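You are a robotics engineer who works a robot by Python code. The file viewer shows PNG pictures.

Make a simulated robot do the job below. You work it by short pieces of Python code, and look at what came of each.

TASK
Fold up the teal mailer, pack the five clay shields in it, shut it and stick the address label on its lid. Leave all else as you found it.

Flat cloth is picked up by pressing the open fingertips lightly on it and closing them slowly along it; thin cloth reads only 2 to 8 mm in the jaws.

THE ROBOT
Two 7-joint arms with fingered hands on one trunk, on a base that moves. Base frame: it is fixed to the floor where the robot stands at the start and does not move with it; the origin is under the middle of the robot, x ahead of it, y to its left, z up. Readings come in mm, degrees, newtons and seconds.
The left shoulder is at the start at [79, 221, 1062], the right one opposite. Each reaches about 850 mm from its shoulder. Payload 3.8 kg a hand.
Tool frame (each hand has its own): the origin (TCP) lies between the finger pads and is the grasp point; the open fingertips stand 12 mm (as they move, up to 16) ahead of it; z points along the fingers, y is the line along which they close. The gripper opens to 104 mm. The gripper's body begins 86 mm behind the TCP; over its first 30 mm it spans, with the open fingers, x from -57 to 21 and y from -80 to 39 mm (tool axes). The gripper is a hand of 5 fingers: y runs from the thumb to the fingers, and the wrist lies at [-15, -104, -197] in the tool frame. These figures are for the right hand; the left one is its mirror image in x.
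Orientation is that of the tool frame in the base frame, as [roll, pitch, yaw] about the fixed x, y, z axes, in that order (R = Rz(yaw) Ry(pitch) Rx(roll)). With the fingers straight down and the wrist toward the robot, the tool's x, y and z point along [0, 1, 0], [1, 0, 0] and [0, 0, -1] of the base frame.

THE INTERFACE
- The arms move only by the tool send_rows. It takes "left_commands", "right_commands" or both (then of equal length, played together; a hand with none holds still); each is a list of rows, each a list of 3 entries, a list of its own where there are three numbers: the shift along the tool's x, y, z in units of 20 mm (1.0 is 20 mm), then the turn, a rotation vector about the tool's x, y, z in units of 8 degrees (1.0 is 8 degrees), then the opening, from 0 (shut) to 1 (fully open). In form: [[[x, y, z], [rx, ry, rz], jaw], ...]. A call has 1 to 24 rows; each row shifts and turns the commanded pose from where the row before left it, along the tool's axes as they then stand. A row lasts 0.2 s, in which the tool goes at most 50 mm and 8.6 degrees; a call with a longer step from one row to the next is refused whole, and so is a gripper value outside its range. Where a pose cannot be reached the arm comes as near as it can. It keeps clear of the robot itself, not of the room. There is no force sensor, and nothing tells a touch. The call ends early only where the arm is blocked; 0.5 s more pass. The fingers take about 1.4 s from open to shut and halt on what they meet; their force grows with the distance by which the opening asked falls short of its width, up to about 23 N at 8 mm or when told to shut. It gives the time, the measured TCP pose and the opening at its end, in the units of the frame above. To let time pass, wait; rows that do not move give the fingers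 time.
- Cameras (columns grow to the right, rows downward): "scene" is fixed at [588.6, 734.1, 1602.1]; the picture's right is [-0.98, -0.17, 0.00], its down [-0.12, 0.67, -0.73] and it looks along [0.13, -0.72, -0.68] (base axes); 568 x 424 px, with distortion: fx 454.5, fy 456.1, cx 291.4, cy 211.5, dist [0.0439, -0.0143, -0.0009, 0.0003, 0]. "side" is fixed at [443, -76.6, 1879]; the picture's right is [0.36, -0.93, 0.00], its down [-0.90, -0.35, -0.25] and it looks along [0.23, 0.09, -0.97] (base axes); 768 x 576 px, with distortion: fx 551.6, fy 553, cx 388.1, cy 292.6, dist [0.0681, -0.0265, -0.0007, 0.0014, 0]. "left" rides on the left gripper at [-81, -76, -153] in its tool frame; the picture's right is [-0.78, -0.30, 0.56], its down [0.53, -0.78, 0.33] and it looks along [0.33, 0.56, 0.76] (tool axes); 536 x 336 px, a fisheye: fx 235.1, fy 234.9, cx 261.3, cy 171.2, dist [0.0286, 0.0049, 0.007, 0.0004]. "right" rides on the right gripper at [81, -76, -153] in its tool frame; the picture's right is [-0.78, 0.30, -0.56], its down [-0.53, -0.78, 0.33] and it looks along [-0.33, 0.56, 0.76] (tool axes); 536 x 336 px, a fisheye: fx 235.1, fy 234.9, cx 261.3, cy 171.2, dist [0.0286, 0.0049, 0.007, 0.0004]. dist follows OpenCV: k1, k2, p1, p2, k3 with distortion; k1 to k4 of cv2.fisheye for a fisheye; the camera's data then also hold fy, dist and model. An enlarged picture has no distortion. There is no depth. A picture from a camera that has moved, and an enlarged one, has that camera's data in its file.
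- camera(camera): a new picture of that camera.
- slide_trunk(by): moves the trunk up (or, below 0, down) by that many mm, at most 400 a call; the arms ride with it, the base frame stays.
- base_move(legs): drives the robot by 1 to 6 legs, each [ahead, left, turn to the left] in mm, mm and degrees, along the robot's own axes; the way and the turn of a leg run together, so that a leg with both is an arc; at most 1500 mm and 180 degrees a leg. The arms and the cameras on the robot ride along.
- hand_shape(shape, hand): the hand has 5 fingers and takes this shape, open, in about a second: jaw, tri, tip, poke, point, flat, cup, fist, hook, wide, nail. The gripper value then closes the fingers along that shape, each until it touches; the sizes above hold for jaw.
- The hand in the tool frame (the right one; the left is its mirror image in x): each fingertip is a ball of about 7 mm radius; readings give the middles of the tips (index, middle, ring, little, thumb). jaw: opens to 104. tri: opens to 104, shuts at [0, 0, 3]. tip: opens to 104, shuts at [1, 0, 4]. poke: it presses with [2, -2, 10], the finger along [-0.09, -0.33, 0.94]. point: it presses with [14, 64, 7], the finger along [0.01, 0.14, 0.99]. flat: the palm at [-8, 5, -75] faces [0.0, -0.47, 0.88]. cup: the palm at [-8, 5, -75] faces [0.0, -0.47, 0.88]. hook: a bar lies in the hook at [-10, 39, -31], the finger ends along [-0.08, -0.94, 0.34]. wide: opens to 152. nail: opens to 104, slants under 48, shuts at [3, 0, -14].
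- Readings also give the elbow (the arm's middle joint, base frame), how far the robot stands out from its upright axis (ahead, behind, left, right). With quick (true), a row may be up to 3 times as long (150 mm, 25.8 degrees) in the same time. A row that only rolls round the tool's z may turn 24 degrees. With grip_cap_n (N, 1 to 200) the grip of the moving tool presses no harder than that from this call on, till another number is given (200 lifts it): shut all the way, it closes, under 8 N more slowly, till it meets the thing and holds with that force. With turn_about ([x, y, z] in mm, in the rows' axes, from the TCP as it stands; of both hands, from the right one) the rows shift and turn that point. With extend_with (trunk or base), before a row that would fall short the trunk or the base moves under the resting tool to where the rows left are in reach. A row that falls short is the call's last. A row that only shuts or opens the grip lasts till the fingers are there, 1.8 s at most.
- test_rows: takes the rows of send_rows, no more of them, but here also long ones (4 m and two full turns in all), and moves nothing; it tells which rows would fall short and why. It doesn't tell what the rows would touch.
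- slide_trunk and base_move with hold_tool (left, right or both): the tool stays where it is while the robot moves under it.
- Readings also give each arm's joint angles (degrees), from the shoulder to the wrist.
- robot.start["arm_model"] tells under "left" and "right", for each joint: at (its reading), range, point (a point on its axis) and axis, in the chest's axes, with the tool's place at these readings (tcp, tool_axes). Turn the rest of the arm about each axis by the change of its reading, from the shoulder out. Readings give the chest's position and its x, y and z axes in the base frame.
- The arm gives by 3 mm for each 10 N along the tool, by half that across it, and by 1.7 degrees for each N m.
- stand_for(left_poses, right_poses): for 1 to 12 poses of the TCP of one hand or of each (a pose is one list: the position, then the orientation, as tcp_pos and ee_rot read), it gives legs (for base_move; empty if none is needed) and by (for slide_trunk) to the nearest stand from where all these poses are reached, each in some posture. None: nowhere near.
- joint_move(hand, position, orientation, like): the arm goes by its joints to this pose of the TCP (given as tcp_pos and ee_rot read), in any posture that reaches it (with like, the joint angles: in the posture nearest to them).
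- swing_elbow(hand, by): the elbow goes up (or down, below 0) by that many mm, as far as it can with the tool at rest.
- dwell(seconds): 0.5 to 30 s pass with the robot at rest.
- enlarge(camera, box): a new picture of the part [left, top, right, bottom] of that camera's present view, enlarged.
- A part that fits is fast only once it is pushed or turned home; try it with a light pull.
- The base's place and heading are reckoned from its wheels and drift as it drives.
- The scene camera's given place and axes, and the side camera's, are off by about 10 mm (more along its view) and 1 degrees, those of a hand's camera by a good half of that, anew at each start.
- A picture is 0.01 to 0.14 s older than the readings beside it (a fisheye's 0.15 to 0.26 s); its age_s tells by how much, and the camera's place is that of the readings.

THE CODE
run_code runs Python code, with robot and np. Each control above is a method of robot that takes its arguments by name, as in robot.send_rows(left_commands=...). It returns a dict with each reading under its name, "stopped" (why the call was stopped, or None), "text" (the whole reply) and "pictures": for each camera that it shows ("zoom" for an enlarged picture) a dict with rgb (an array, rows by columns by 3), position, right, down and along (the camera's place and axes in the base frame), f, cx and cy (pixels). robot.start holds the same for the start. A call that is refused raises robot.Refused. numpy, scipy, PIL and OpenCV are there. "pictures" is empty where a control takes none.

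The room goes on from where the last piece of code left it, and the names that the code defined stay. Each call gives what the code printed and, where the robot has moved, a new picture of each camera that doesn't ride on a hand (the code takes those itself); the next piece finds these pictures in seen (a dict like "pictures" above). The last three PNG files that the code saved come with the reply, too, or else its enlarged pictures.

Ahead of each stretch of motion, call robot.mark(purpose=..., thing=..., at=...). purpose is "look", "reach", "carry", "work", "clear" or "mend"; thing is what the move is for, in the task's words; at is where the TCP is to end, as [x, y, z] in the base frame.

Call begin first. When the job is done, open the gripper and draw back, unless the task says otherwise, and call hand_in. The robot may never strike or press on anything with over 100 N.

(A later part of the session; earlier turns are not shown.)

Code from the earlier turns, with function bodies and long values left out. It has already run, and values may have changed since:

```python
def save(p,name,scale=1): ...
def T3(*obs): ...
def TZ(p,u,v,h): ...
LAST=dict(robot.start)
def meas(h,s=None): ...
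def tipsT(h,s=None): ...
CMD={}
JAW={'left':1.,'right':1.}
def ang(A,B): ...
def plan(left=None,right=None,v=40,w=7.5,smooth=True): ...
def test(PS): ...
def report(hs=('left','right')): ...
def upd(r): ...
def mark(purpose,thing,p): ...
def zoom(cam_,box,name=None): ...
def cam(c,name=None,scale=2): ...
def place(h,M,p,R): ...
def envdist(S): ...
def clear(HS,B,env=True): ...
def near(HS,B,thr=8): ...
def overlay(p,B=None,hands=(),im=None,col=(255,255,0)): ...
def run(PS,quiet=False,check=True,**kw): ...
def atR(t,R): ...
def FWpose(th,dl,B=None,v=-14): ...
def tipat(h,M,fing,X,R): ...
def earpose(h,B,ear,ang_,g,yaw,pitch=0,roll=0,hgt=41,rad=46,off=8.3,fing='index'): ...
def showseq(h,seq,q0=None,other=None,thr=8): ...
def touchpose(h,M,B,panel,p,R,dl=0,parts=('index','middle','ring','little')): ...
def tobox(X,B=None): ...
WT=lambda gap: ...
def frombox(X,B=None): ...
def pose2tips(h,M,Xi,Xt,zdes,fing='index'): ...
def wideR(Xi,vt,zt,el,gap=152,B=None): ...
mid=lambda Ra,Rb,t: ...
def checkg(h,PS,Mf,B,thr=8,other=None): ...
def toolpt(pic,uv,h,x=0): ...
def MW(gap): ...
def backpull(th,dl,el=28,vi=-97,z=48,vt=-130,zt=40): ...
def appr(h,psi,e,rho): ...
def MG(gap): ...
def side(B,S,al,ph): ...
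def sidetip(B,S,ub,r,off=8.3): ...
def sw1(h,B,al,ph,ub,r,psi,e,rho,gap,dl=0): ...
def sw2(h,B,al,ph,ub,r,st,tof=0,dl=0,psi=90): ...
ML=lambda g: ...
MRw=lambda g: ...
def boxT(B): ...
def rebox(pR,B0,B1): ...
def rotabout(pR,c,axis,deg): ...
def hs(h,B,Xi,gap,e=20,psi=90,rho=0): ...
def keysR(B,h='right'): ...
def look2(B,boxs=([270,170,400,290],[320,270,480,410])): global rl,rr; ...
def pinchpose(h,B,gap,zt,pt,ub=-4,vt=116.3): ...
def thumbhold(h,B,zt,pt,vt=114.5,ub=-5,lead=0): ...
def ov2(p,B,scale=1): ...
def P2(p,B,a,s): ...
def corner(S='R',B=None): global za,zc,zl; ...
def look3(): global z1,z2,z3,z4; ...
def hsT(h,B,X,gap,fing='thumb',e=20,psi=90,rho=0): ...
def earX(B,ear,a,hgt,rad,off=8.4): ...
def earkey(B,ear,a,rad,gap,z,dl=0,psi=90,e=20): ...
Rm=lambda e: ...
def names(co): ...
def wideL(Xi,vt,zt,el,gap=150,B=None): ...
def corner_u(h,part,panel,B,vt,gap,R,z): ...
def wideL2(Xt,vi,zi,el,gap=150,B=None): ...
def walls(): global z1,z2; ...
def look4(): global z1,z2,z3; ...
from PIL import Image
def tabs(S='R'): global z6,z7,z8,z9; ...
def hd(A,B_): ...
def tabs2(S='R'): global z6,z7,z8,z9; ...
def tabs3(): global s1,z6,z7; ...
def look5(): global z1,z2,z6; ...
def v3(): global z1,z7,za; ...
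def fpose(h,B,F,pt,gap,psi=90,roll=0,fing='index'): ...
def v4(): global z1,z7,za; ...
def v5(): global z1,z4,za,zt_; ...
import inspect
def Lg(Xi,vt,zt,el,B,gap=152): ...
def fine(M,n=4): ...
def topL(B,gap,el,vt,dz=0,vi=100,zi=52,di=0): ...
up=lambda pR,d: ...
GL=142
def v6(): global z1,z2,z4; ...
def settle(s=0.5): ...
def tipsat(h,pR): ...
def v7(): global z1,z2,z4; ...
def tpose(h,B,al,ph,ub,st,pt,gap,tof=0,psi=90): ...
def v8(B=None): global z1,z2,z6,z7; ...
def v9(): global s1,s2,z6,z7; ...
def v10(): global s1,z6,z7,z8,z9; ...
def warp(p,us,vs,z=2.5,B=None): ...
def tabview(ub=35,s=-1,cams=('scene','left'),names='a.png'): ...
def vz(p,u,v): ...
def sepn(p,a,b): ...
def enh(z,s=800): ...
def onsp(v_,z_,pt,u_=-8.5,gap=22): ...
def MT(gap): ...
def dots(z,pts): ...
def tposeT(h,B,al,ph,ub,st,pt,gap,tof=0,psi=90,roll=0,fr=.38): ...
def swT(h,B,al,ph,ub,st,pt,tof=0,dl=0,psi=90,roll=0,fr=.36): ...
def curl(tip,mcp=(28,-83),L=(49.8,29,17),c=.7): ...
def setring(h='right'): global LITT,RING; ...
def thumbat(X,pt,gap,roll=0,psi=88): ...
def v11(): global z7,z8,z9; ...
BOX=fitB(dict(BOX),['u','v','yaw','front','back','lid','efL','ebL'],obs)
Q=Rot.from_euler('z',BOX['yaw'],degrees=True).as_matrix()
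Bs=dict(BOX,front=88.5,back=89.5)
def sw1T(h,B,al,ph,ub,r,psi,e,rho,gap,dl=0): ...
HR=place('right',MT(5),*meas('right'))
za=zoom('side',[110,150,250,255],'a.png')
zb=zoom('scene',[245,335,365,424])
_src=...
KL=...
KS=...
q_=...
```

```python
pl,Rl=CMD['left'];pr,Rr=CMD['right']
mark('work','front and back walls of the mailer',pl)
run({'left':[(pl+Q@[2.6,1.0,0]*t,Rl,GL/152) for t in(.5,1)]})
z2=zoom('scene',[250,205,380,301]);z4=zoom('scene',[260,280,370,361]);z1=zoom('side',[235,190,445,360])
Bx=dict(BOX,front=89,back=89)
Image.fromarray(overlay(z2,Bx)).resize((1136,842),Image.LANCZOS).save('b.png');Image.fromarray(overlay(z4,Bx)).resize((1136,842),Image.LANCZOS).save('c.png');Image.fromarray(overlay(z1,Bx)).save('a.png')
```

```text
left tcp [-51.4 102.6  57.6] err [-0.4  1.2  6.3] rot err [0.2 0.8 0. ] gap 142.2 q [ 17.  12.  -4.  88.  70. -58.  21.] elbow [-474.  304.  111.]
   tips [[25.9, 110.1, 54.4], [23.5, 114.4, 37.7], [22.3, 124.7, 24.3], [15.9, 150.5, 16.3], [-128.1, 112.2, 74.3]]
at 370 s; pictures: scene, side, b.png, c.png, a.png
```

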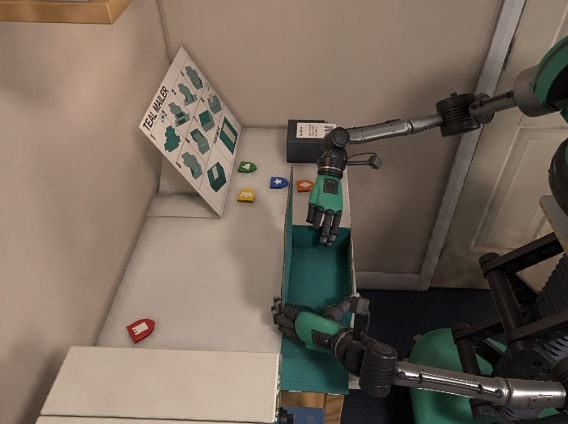

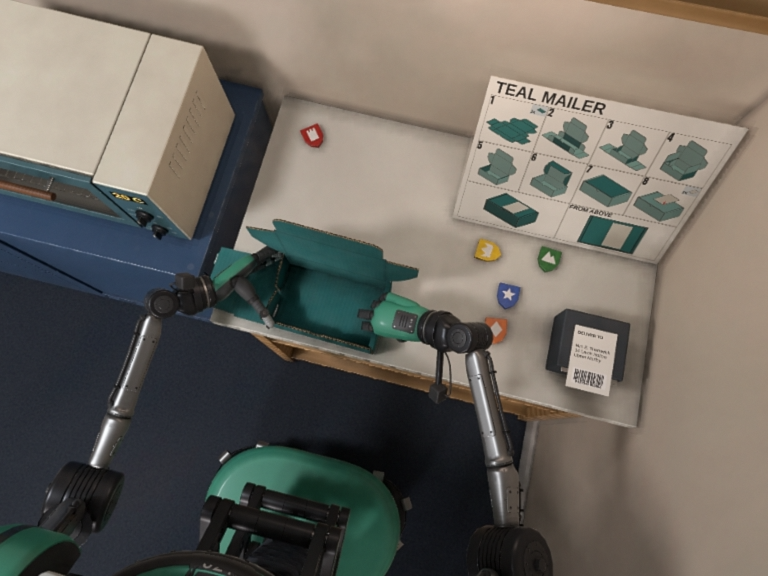

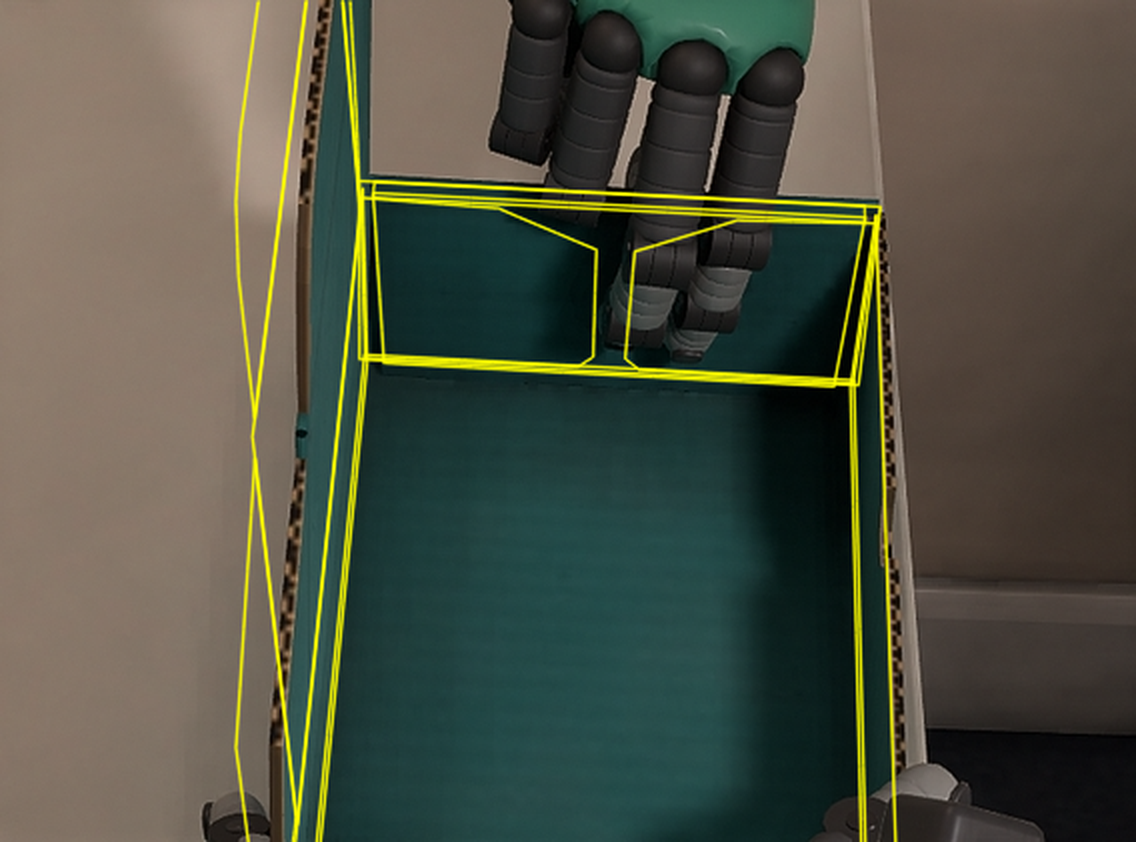

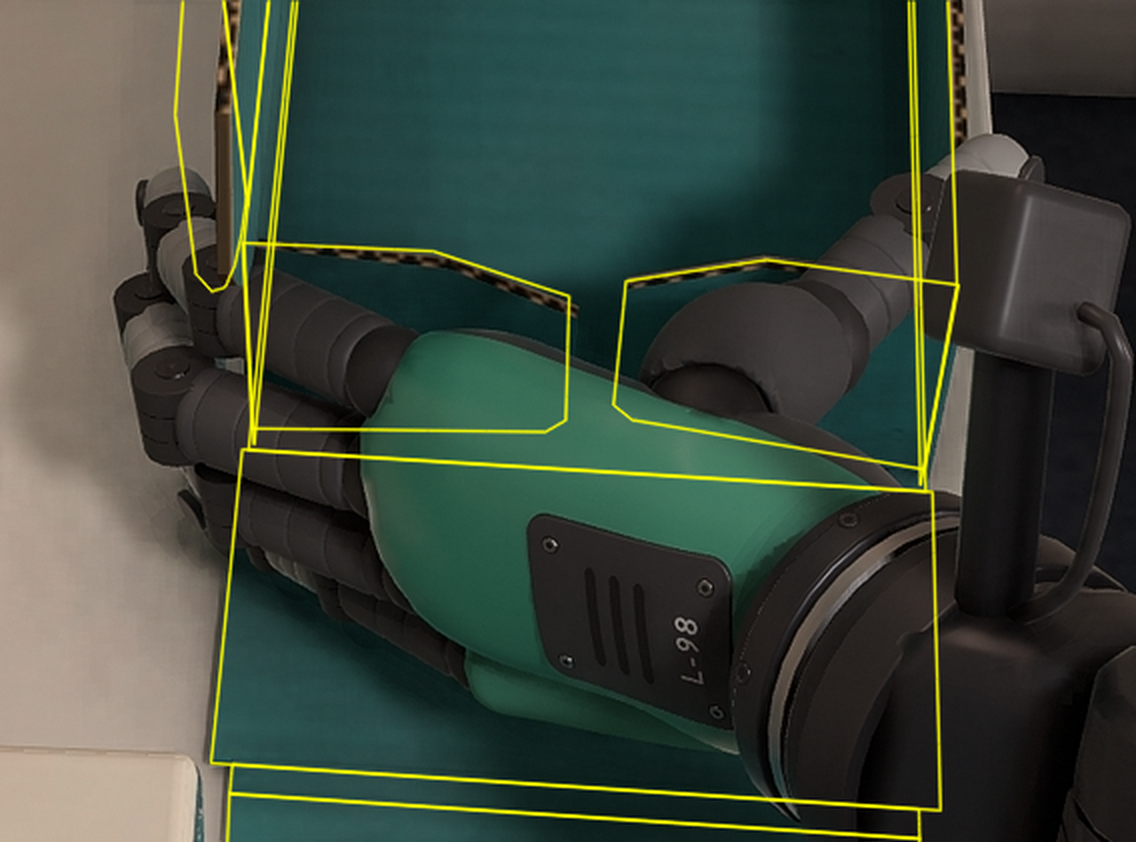

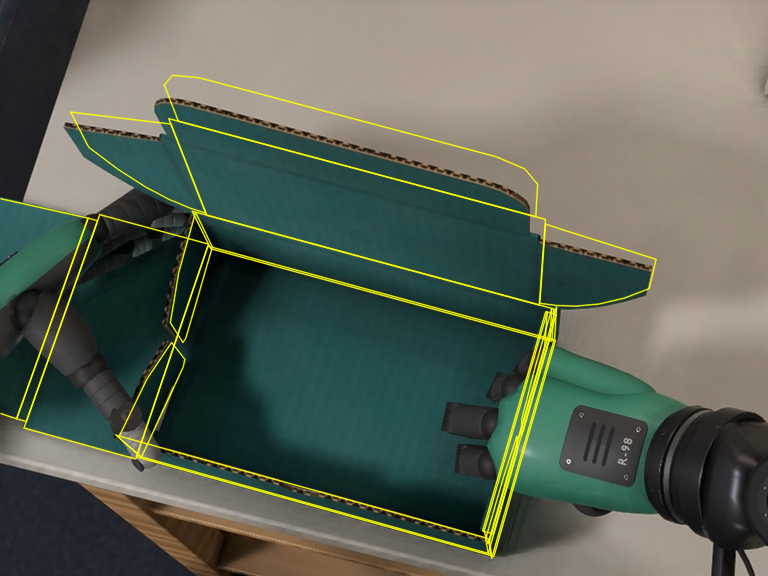

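```python
pl,Rl=CMD['left']
run({'left':[(pl+Q@[3.5,3.0,0]*t,Rl,(GL+6*t)/152) for t in(.6,1)]});settle();print(tobox(tipsT('left')).round(1))
z2=zoom('scene',[250,205,380,301]);z4=zoom('scene',[260,280,370,361])
Image.fromarray(overlay(z2,Bx)).resize((1136,842),Image.LANCZOS).save('b.png');Image.fromarray(overlay(z4,Bx)).resize((1136,842),Image.LANCZOS).save('c.png')
```

```text
left tcp [-47.7 102.1  56.4] err [-0.3 -2.2  5.1] rot err [0.1 0.9 0.3] gap 146.8 q [ 18.  12.  -4.  87.  70. -57.  21.] elbow [-470.  305.  108.]
   tips [[34.0, 112.6, 53.3], [31.3, 116.9, 36.8], [29.2, 126.1, 22.3], [21.7, 152.0, 15.5], [-126.8, 114.6, 75.0]]
[[ 90.2  89.8  53.2]
 [ 87.4  94.1  36.7]
 [ 85.1 103.2  22.2]
 [ 76.8 128.8  15.4]
 [-70.8  87.1  74.3]]
at 371 s; pictures: scene, side, b.png, c.png
```

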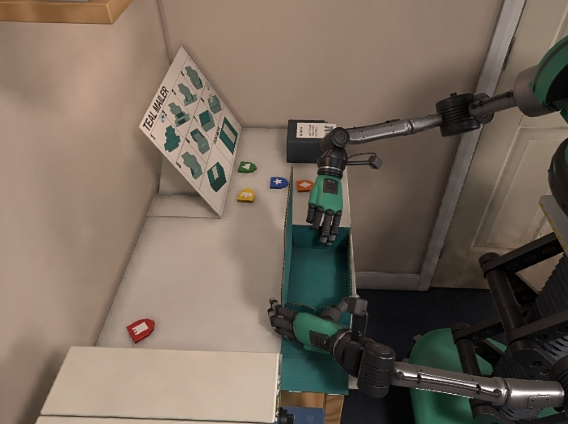

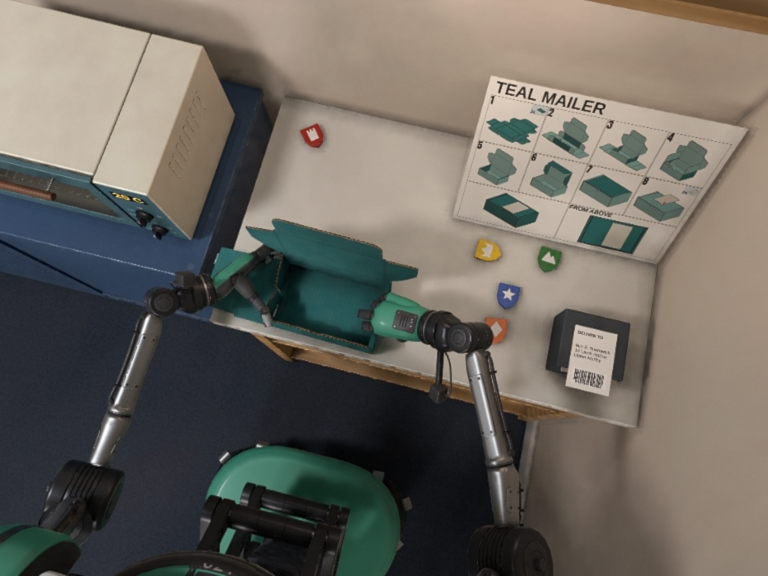

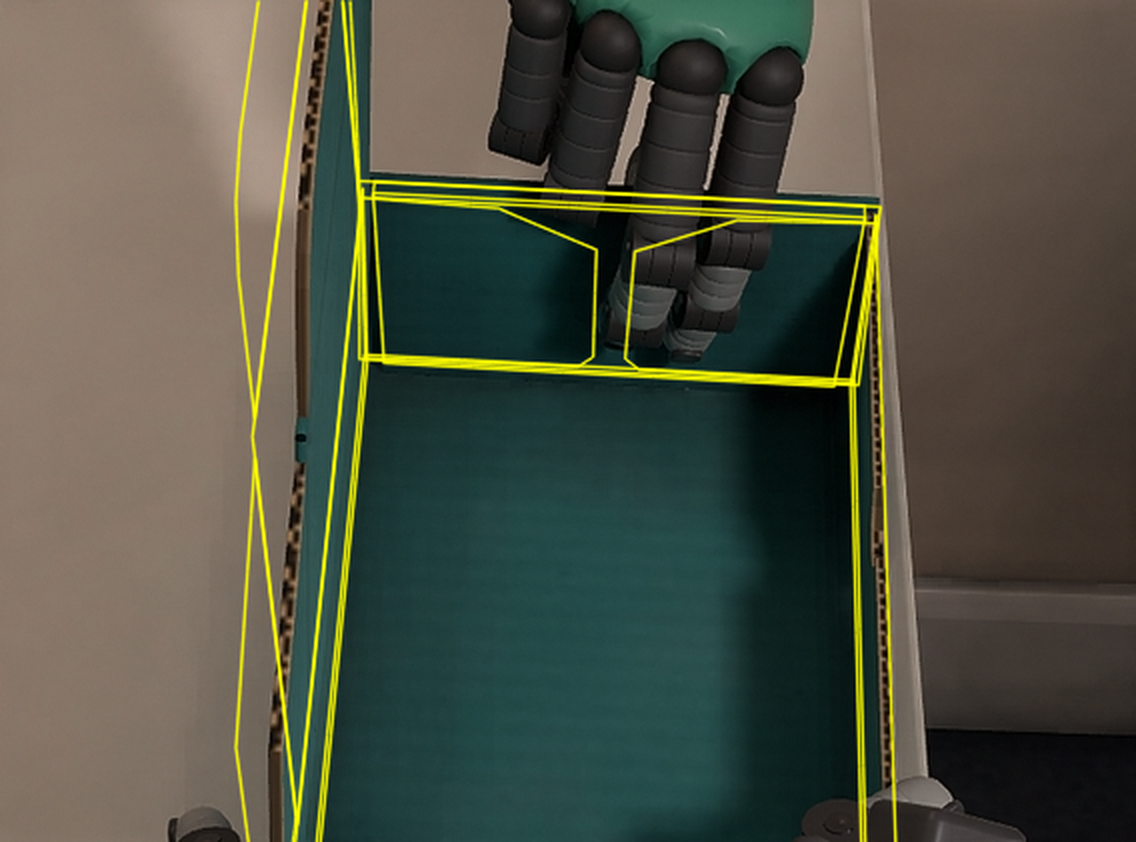

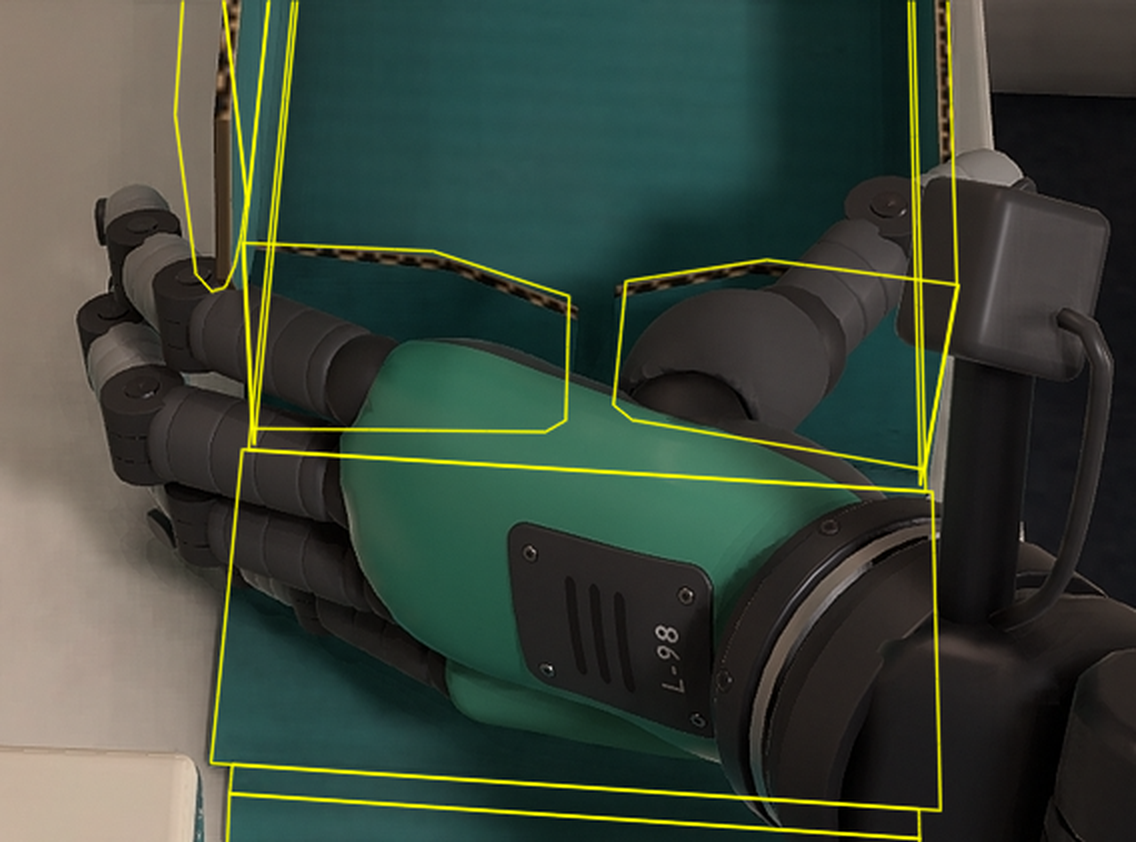

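```python
BOX.update(front=90,back=91.3,lid=-1.3)
pl,Rl=CMD['left'];pr,Rr=CMD['right'];Xi=tipsT('left')[0]
a=rotabout((pl+Q@[-2.5,0,0],Rl),Xi,Q[:,1],np.degrees(11/160))
pre0=(KL[0][0]+[-3,28,-4],KL[0][1]);preH=(pre0[0]+[0,0,62],appr('left',BOX['yaw']-90,10,0))
kl=[(a[0]+[0,3,5],a[1],148/152,8),(a[0]+Q@[-3,50,8],a[1],140/152,25),(a[0]+Q@[-45,125,8],mid(a[1],preH[1],.6),120/152),(preH[0],preH[1],104/152)]
CMD['left']=(pl+Q@[-2.5,0,0],Rl);PSl=plan(left=kl);CMD['left']=(pl,Rl)
PSl['left']=[(pl+Q@[-1.3,0,0],Rl,148/152),(pl+Q@[-2.5,0,0],Rl,148/152),(pl+Q@[-2.5,0,0],Rl,148/152)]+PSl['left']
n=len(PSl['left'])
PSl['right']=[(pr+[0,0,-7*np.clip((i-1)/2,0,1)],Rr,5/104) for i in range(n)]
checkg('left',{'left':PSl['left'][4:]},MRw,BOX,thr=14);test(PSl)
showseq('left',[preH+(MG(104),BOX),preH+(MT(100),BOX),pre0+(MT(100),BOX)],thr=25)
```

```text
left 8 rows {'index/wingL': (-2.5, 0), 'ring/back': (5.3, 0), 'ring/ebL': (5.9, 0), 'index/back': (6.8, 0), 'index/ebL': (7.5, 0), 'middle/back': (8.2, 0), 'thumb/front': (8.2, 0), 'little/outL': (8.3, 0), 'middle/ebL': (8.7, 0), 'little/table': (10.2, 0), 'thumb/efL': (10.6, 0), 'little/spL': (10.9, 2), 'little/inL': (11.1, 2), 'index/lid': (11.5, 0)}
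left 12 rows: every row is in reach
left fingertips at the last pose, as now bent (base frame): [[585.0, 385.0, 849.0], [585.0, 385.0, 832.0], [585.0, 392.0, 816.0], [577.0, 415.0, 803.0], [423.0, 371.0, 844.0]]
right 12 rows: every row is in reach
right fingertips at the last pose, as now bent (base frame): [[629.0, 15.0, 829.0], [646.0, 17.0, 832.0], [657.0, -22.0, 885.0], [667.0, -23.0, 893.0], [642.0, -16.0, 823.0]]
[-160.  298.   40.] [  1.  22.  21.  81. 105. -76.  -9.] e 0 d 511 oth None {'ring/inL': 20.3}
[-160.  298.   40.] [  1.  22.  21.  81. 105. -76.  -9.] e 0 d 511 oth None {}
[-160.  298.  -22.] [  8.  19.  20.  62. 106. -81. -21.] e 0 d 563 oth None {'middle/cab': 13.9, 'index/inL': 14.1, 'index/cab': 22.5}
at 371 s; pictures: scene, side
```

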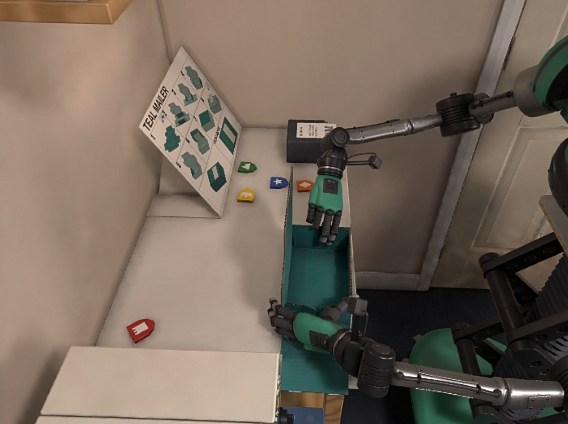

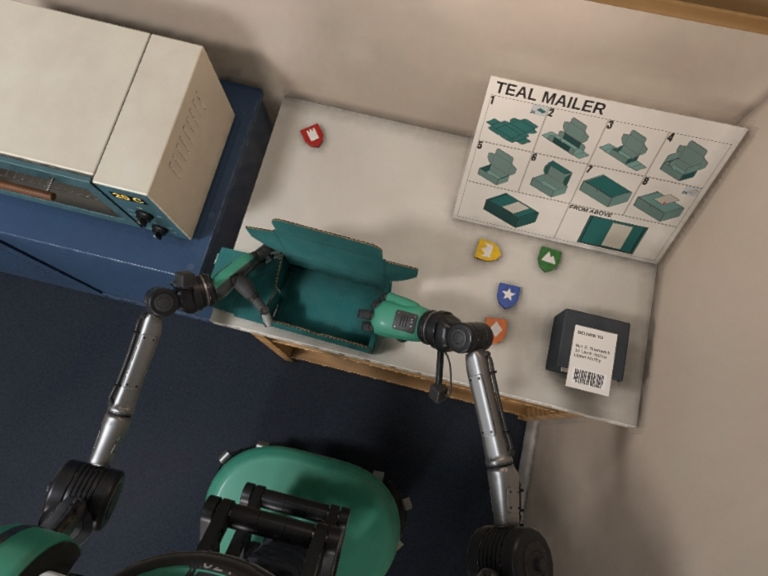

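```python
import inspect
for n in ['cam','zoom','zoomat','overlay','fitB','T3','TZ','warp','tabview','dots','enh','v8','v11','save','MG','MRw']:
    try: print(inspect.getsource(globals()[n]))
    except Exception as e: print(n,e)
np.set_printoptions(precision=1,suppress=True)
print('KL');
for k in KL: print(k[0],k[2:] )
print('KS')
for k in KS: print(k[0],k[2:] )
print(pre0, preH)
for h in PSl:
    print(h)
    for p,R,j in PSl[h]: print(p,round(j,3))
```

```text
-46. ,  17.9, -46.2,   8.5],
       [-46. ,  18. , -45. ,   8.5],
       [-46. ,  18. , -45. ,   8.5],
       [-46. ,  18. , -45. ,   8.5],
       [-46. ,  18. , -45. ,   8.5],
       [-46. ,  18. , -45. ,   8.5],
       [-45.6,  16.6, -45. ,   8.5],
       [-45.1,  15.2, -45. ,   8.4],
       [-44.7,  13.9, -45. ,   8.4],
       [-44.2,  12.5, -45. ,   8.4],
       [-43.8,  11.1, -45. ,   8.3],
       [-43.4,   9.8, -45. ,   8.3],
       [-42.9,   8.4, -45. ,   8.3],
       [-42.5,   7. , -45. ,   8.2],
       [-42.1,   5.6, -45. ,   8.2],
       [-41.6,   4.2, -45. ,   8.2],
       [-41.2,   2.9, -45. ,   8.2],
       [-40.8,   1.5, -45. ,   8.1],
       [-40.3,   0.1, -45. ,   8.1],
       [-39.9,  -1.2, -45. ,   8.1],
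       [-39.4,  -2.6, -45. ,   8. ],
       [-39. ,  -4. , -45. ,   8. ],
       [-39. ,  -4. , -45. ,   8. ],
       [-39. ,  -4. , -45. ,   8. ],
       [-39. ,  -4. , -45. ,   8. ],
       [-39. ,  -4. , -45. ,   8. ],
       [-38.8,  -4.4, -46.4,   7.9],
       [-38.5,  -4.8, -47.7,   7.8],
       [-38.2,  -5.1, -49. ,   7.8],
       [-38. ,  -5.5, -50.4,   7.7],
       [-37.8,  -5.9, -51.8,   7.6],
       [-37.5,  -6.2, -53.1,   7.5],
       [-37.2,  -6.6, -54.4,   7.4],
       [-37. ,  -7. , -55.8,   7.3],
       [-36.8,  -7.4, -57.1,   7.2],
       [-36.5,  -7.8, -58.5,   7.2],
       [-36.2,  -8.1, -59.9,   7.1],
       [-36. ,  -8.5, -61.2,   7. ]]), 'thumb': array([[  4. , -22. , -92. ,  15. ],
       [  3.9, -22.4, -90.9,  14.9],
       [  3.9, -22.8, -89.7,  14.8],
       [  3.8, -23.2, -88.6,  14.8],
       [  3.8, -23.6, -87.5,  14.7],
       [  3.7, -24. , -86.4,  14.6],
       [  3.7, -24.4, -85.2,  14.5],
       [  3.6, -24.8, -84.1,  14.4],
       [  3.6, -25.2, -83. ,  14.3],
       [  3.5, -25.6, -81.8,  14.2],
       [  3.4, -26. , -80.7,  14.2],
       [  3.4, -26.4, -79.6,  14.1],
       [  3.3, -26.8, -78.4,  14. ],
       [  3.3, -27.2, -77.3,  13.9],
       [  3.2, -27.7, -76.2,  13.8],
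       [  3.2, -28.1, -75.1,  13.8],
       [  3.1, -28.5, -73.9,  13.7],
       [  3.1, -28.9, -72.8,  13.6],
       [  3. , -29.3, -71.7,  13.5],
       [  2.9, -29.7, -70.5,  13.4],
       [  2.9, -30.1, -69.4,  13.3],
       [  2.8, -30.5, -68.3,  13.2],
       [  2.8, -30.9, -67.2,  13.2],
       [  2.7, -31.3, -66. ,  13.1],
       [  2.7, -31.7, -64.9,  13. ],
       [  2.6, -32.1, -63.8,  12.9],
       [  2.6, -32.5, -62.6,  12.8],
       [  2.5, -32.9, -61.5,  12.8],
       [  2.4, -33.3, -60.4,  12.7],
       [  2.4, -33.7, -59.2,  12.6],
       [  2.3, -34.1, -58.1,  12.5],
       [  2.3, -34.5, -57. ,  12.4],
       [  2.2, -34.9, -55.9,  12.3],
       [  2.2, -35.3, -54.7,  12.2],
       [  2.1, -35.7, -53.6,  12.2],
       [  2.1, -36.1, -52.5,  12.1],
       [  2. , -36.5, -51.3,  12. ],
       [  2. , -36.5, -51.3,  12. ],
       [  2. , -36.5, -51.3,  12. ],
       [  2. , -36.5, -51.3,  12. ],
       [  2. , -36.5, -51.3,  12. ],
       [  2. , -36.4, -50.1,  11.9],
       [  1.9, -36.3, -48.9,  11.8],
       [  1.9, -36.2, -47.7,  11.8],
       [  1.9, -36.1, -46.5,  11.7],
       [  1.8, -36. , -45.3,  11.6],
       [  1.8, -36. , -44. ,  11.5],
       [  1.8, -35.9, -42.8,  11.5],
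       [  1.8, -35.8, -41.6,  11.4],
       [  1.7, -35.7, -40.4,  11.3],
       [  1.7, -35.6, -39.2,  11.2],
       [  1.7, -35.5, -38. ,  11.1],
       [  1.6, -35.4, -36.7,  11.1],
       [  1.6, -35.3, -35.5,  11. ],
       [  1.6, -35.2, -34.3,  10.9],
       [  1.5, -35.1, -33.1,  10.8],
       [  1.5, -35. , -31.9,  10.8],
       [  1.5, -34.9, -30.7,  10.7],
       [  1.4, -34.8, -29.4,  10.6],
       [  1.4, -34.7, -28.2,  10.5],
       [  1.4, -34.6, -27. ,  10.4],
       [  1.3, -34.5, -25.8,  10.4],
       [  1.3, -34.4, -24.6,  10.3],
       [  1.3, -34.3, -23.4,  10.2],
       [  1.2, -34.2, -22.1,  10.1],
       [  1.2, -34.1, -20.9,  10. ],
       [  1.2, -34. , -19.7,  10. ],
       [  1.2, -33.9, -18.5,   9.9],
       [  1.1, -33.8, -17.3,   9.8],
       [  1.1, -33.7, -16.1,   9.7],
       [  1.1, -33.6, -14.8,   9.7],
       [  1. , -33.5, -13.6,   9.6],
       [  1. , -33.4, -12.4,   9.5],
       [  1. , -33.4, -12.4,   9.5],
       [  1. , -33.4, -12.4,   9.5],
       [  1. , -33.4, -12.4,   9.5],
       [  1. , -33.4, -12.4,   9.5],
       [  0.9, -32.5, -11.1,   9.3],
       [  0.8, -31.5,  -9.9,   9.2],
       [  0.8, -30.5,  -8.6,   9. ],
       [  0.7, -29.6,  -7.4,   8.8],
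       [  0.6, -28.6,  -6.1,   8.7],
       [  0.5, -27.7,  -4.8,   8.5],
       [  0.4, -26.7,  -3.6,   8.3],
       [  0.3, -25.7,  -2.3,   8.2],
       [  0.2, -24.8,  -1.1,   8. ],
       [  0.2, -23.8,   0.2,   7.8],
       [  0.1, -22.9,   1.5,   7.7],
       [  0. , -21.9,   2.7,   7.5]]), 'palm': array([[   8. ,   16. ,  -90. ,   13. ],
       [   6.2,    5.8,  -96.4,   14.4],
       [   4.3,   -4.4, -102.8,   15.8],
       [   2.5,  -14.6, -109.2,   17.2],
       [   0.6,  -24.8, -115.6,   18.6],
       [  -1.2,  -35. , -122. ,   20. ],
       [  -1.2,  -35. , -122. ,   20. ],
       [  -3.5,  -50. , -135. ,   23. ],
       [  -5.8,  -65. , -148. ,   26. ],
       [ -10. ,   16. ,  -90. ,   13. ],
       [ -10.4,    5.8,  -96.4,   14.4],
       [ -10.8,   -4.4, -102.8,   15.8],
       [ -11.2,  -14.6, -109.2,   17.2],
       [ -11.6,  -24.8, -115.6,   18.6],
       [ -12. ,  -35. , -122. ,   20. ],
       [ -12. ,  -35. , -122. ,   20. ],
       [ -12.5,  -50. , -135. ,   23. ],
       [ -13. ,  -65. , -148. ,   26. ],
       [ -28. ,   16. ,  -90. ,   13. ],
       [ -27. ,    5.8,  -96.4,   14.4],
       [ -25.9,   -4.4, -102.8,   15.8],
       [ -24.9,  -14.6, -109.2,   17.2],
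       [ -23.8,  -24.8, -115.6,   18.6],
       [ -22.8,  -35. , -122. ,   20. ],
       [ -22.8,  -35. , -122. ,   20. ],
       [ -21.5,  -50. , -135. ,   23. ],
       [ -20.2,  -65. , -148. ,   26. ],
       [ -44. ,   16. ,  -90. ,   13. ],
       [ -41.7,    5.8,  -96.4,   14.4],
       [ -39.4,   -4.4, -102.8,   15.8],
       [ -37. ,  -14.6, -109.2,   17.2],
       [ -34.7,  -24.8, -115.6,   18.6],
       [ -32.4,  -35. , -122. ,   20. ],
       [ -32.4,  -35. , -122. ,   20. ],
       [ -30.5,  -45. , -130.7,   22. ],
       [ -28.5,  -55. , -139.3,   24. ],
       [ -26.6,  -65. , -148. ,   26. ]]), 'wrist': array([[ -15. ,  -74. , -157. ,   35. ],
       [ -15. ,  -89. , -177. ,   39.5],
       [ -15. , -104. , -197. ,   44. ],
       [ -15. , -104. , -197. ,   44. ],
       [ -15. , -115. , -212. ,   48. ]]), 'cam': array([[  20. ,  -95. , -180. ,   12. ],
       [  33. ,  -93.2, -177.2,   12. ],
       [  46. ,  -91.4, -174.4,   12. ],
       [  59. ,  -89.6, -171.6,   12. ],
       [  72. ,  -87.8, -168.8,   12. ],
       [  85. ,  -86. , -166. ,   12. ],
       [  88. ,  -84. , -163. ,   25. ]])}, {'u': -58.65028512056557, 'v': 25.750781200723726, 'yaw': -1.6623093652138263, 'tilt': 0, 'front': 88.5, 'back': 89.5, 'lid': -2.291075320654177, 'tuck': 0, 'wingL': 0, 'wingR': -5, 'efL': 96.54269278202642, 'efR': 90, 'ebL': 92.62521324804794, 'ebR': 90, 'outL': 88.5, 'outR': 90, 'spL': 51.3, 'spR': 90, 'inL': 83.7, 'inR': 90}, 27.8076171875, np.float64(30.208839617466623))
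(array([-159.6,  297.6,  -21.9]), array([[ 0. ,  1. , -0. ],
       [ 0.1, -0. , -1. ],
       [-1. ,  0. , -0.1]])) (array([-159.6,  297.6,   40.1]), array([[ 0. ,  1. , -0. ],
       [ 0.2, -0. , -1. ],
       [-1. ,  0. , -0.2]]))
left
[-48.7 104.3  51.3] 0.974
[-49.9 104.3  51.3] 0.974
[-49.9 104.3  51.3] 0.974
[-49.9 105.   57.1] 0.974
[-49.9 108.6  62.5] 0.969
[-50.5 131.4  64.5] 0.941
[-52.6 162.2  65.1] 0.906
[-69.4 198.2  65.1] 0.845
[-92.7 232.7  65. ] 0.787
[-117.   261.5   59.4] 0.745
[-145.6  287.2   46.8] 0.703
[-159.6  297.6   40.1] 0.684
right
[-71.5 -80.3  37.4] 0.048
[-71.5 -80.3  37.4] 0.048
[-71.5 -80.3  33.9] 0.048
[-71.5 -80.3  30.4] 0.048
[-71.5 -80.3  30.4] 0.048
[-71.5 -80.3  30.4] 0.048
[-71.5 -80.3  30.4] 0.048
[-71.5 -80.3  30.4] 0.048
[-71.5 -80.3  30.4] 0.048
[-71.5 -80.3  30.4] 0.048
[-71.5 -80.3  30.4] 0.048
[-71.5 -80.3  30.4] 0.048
at 371 s; pictures: none, as the robot has not moved
```

```python
def eul(R,h='left'):
    z=R[:,2];return 'z',np.round(z,2),'y',np.round(R[:,1],2)
for k in KL: print(np.round(k[0]),eul(k[1]),'out',k[3]['outL'],'ph',k[3]['spL']+k[3]['inL'],'gap',k[4])
for k in KS: print(np.round(k[0]),eul(k[1]),'out',k[3]['outL'],'ph',k[3]['spL']+k[3]['inL'],'gap',k[4:],)
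```

```text
[-157.  270.  -18.] ('z', array([-0. , -1. , -0.1]), 'y', array([ 1., -0.,  0.])) out 0 ph 0.0 gap 100
[-157.  264.   18.] ('z', array([-0. , -1. , -0.2]), 'y', array([ 1., -0.,  0.])) out 12 ph 8.0 gap 100
[-152.  248.   40.] ('z', array([-0. , -1. , -0.2]), 'y', array([ 1. , -0.1,  0.1])) out 25 ph 16.0 gap 98
[-139.  223.   53.] ('z', array([ 0. , -0.9, -0.3]), 'y', array([ 0.9, -0.1,  0.4])) out 42 ph 27.0 gap 88
[-114.  197.   63.] ('z', array([ 0.1, -0.9, -0.4]), 'y', array([ 0.7, -0.3,  0.7])) out 57 ph 39.0 gap 72
[-91. 170.  74.] ('z', array([ 0.1, -0.8, -0.5]), 'y', array([ 0.4, -0.5,  0.8])) out 70 ph 53.0 gap 58
[-72. 126.  86.] ('z', array([ 0.2, -0.7, -0.7]), 'y', array([ 0. , -0.7,  0.7])) out 81 ph 68.0 gap (69.4091796875, np.float64(60.05803700308789))
[-69. 122.  72.] ('z', array([ 0.2, -0.6, -0.8]), 'y', array([ 0. , -0.8,  0.6])) out 87 ph 90.0 gap (43.5791015625, np.float64(36.786109607220766))
[-68. 122.  65.] ('z', array([ 0.2, -0.4, -0.9]), 'y', array([-0. , -0.9,  0.4])) out 88 ph 114.0 gap (34.7900390625, np.float64(32.30884978856676))
[-67. 123.  58.] ('z', array([ 0.2, -0.2, -1. ]), 'y', array([-0.1, -1. ,  0.2])) out 88.5 ph 135.0 gap (27.8076171875, np.float64(30.208839617466623))
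at 371 s; pictures: none, as the robot has not moved
```

```python
zs=zoom('side',[150,130,530,415]);Image.fromarray(overlay(zs,BOX)).resize((1152,864),Image.LANCZOS).save('a.png')
zc=zoom('scene',[215,170,435,334]);Image.fromarray(zc['rgb']).resize((1136,842),Image.LANCZOS).save('b.png')
save(cam('scene'),'c.png',1.6)
report()
```

```text
left tcp [-47.5 102.2  56.2] err [-0.1 -2.1  4.9] rot err [0.1 0.9 0.5] gap 148.7 q [ 18.  12.  -4.  87.  70. -57.  21.] elbow [-473.  305.  111.]
   tips [[34.1, 112.9, 53.2], [31.5, 117.3, 36.7], [29.4, 126.4, 22.2], [21.8, 152.3, 15.4], [-126.9, 114.9, 74.3]]
right tcp [-73.1 -82.8  37.8] err [-1.5 -2.5  0.4] rot err [ 0.   0.2 -0.1] gap 16.4 q [ 42.  37. -40.  82.  96. -65. -78.] elbow [-395. -358.  197.]
   tips [[-81.3, -65.8, 37.1], [-64.1, -66.2, 40.2], [-57.9, -105.7, 93.8], [-47.9, -109.3, 100.4], [-72.7, -98.4, 30.4]]
at 371 s; pictures: a.png, b.png, c.png
```

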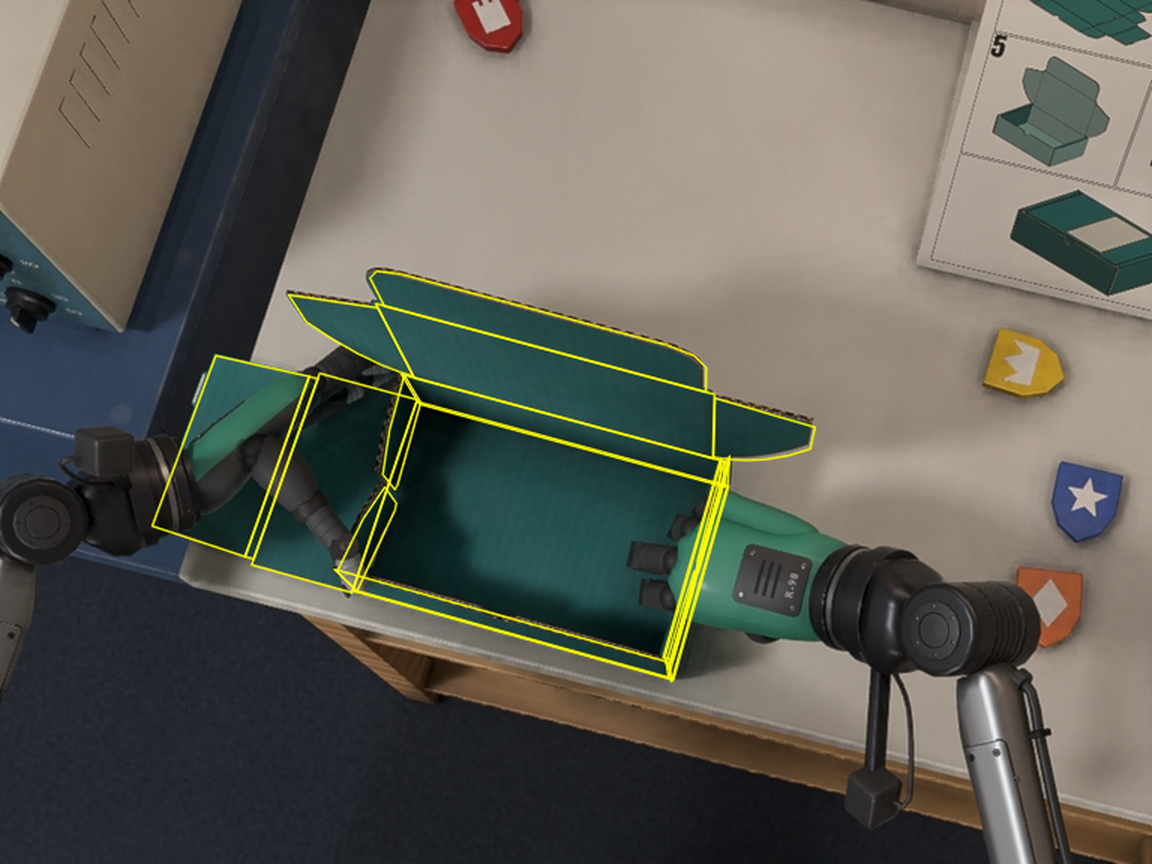

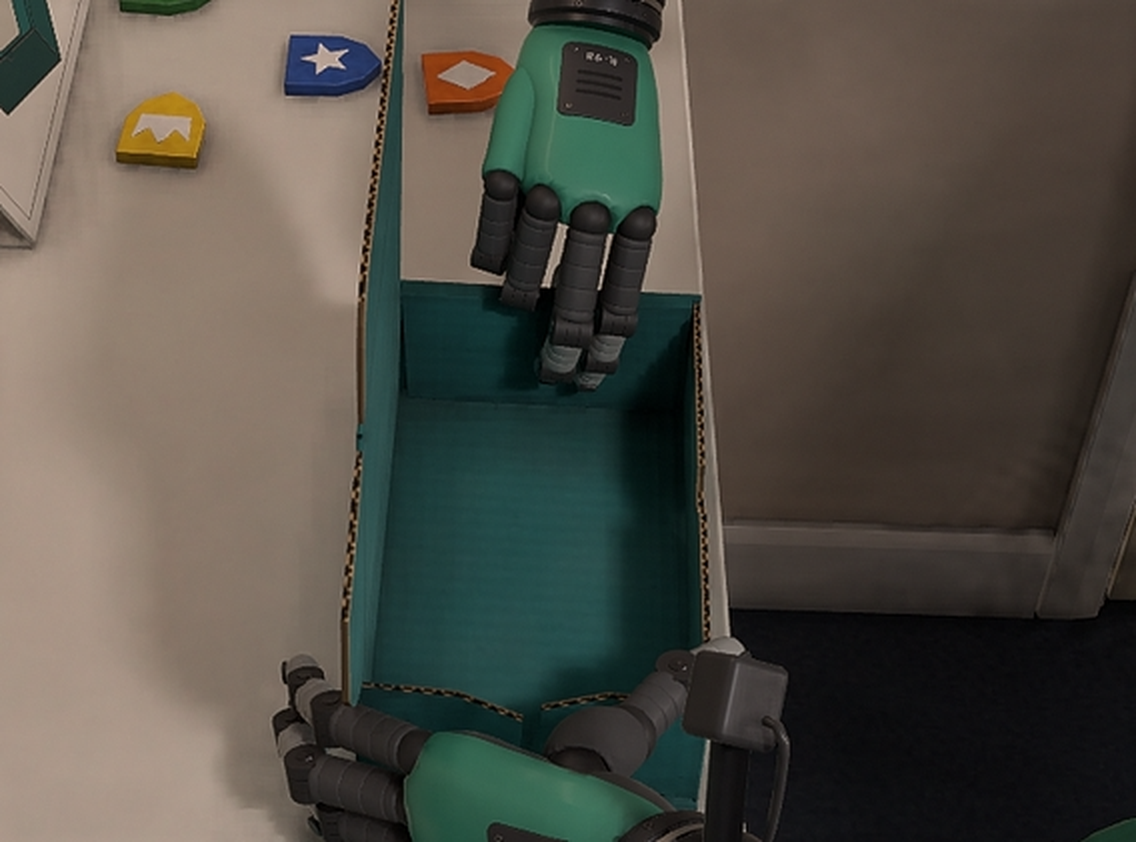

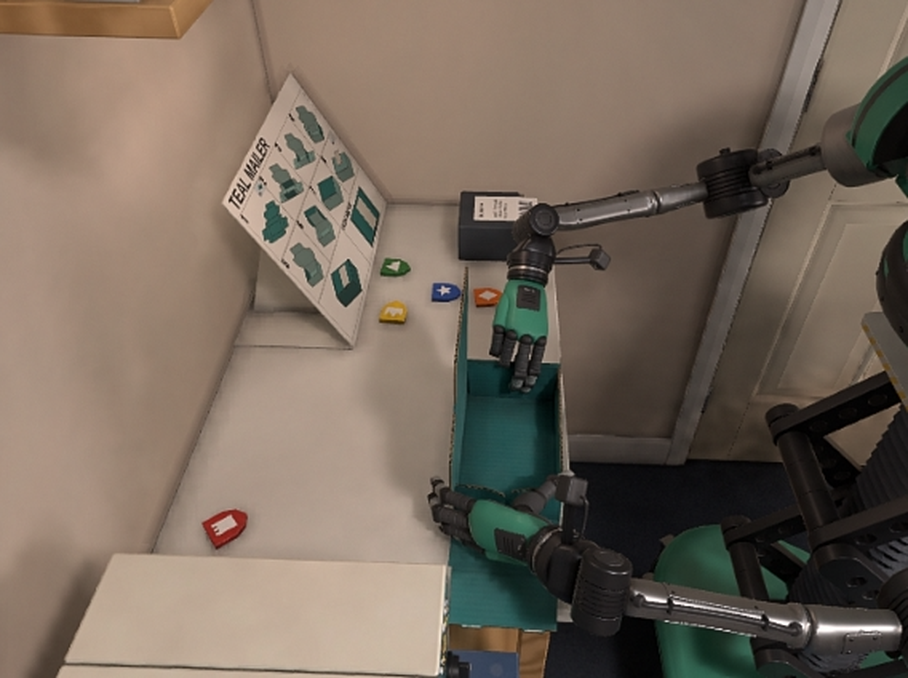

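```python
a=CMD['left'];pm=meas('left')
print('now',near(place('left',fine(MRw(148/152)),*pm),BOX))
a1=(a[0]+[-2.5,0,0],a[1])
piv=np.array([10.,125,60])
a2=rotabout((a1[0]+[0,3,3],a1[1]),piv,[0,1,0],3.0)
a3=rotabout((a1[0]+[0,25,4],a1[1]),piv,[0,1,0],4.0)
a4=rotabout((a1[0]+[-3,58,6],a1[1]),piv,[0,1,0],4.0)
for k in (a2,a3,a4):
    HS=place('left',fine(MRw(.97)),*k);print(k[0],HS['thumb'][-1,:3],near(HS,BOX))
old=PSl['left']
keysL=[(a1[0],a1[1],.974,1.3),(a2[0],a2[1],.974,4),(a3[0],a3[1],.96,15),(a4[0],a4[1],.92,30),(old[8][0],old[8][1],.79,40),(preH[0],preH[1],104/152,40)]
PL=plan(left=keysL)['left']
n=len(PL)
r0=CMD['right']
PR=[(r0[0]+[0,0,-7*min(1,max(0,(i-1)/2))],r0[1],5/104) for i in range(n)]
PSl={'left':PL,'right':PR}
for p,R,j in PL: print(p,round(j,2),np.round(place('left',MRw(j),p,R)['thumb'][-1,:3]))
checkg('left',PSl,lambda j:fine(MRw(j)),BOX);test(PSl)
```

```text
now {'index/wingL': -3.7, 'thumb/front': -2.0, 'thumb/efL': 2.2, 'index/back': 5.7, 'index/ebL': 6.5, 'little/outL': 7.0, 'ring/back': 7.2, 'little/table': 7.5, 'ring/ebL': 7.9}
[-50.1 107.3  57.5] [-129.7  118.4   77.7] {'index/wingL': -0.1, 'thumb/front': 1.9, 'little/outL': 4.4, 'thumb/efL': 4.6, 'ring/back': 5.1, 'ring/ebL': 5.7, 'index/back': 5.8, 'little/table': 6.1, 'index/ebL': 6.5}
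[-50.1 129.3  59.5] [-129.3  140.4   81.1] {'little/outL': 5.1, 'little/table': 7.0}
[-52.9 162.3  61.7] [-132.2  173.4   83.3] {'little/inL': 7.3, 'little/spL': 7.4}
[-48.5 104.3  51.3] 0.97 [-129.  116.   67.]
[-49.7 104.3  51.3] 0.97 [-131.  116.   67.]
[-50.  104.7  52.7] 0.97 [-131.  116.   70.]
[-50.1 106.8  57. ] 0.97 [-130.  118.   77.]
[-50.1 116.2  58.6] 0.97 [-129.  127.   79.]
[-50.3 136.3  60. ] 0.95 [-128.  146.   81.]
[-53.9 167.1  62. ] 0.91 [-129.  175.   81.]
[-70.4 201.5  64. ] 0.85 [-142.  207.   76.]
[-93.9 234.3  65. ] 0.79 [-162.  237.   71.]
[-118.1  262.3   59.7] 0.75 [-183.  264.   63.]
[-146.   287.4   47.1] 0.7 [-207.  287.   48.]
[-159.6  297.6   40.1] 0.68 [-220.  297.   40.]
left 12 rows {'thumb/front': (-7.9, 0), 'thumb/efL': (-4.1, 0), 'index/wingL': (-0.3, 3), 'little/outL': (2.6, 2), 'little/table': (3.5, 0), 'index/back': (4.6, 1), 'index/ebL': (5.3, 1), 'ring/back': (5.4, 3), 'ring/ebL': (6.1, 3), 'little/inL': (7.6, 6), 'little/spL': (7.7, 6)}
left 12 rows: every row is in reach
left fingertips at the last pose, as now bent (base frame): [[585.0, 385.0, 849.0], [585.0, 386.0, 832.0], [585.0, 392.0, 816.0], [577.0, 415.0, 803.0], [424.0, 371.0, 844.0]]
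right 12 rows: every row is in reach
right fingertips at the last pose, as now bent (base frame): [[629.0, 15.0, 829.0], [646.0, 17.0, 832.0], [657.0, -22.0, 885.0], [667.0, -23.0, 893.0], [642.0, -16.0, 823.0]]
at 371 s; pictures: scene, side
```

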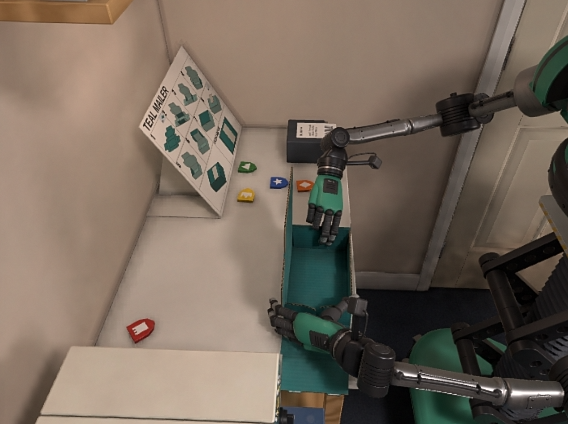

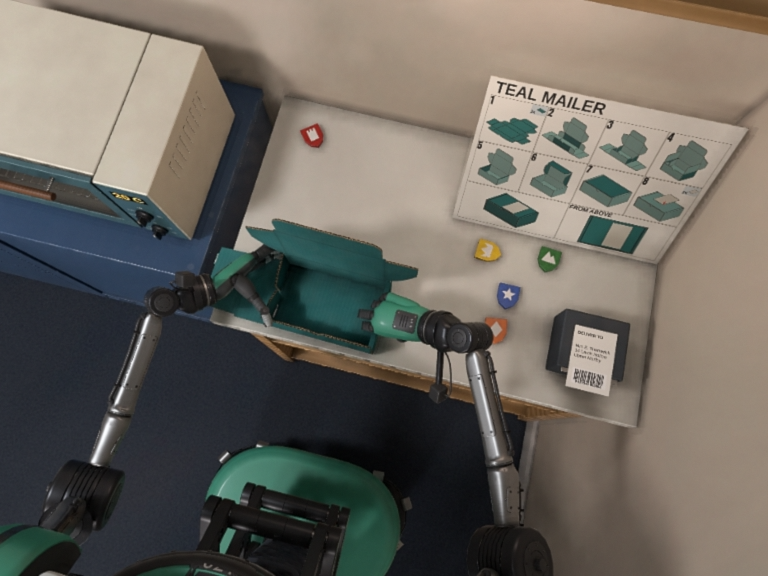

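```python
PSl['right']=[(p+[0,1.5,0],R,j) for p,R,j in PSl['right']]
mark('clear','teal mailer front wall',preH[0])
run(PSl,grip_cap_n=200)
upd(robot.hand_shape(shape='tri',hand='left'));JAW['left']=1
report(('left',))
zs=zoom('side',[170,180,450,390]);Image.fromarray(overlay(zs,BOX)).resize((1152,864),Image.LANCZOS).save('a.png')
zc=zoom('scene',[250,290,380,386]);Image.fromarray(overlay(zc,BOX)).resize((1136,842),Image.LANCZOS).save('b.png')
zl=cam('left');Image.fromarray(overlay(zl,BOX)).resize((1072,672),Image.LANCZOS).save('c.png')
```

```text
left tcp [-160.4  299.2   42.5] err [-0.8  1.6  2.4] rot err [ 0.1  0.2 -0.2] gap 100.6 q [  2.  20.  22.  81. 102. -78.  -9.] elbow [-549.  356.  111.]
   tips [[-102.2, 293.5, 47.6], [-100.8, 295.3, 30.4], [-101.5, 302.0, 15.5], [-103.1, 324.2, 3.1], [-221.2, 299.8, 41.7]]
right tcp [-71.2 -78.8  34.3] err [ 0.4 -0.   3.9] rot err [ 0.  -0.  -0.3] gap 7.7 q [ 42.  37. -41.  81.  97. -64. -79.] elbow [-393. -356.  202.]
   tips [[-79.0, -67.3, 31.9], [-63.4, -69.7, 35.5], [-57.6, -101.6, 99.3], [-46.7, -105.4, 106.1], [-70.2, -88.4, 28.7]]
left tcp [-160.4  299.2   42.6] err [-0.8  1.6  2.5] rot err [ 0.1  0.2 -0.2] gap 98.2 q [  2.  20.  22.  81. 102. -78.  -8.] elbow [-549.  356.  111.]
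   tips [[-102.9, 292.9, 50.6], [-100.7, 295.1, 32.9], [-165.1, 354.3, 26.0], [-165.6, 360.5, 16.5], [-220.1, 300.0, 42.8]]
at 375 s; pictures: scene, side, a.png, b.png, c.png
```

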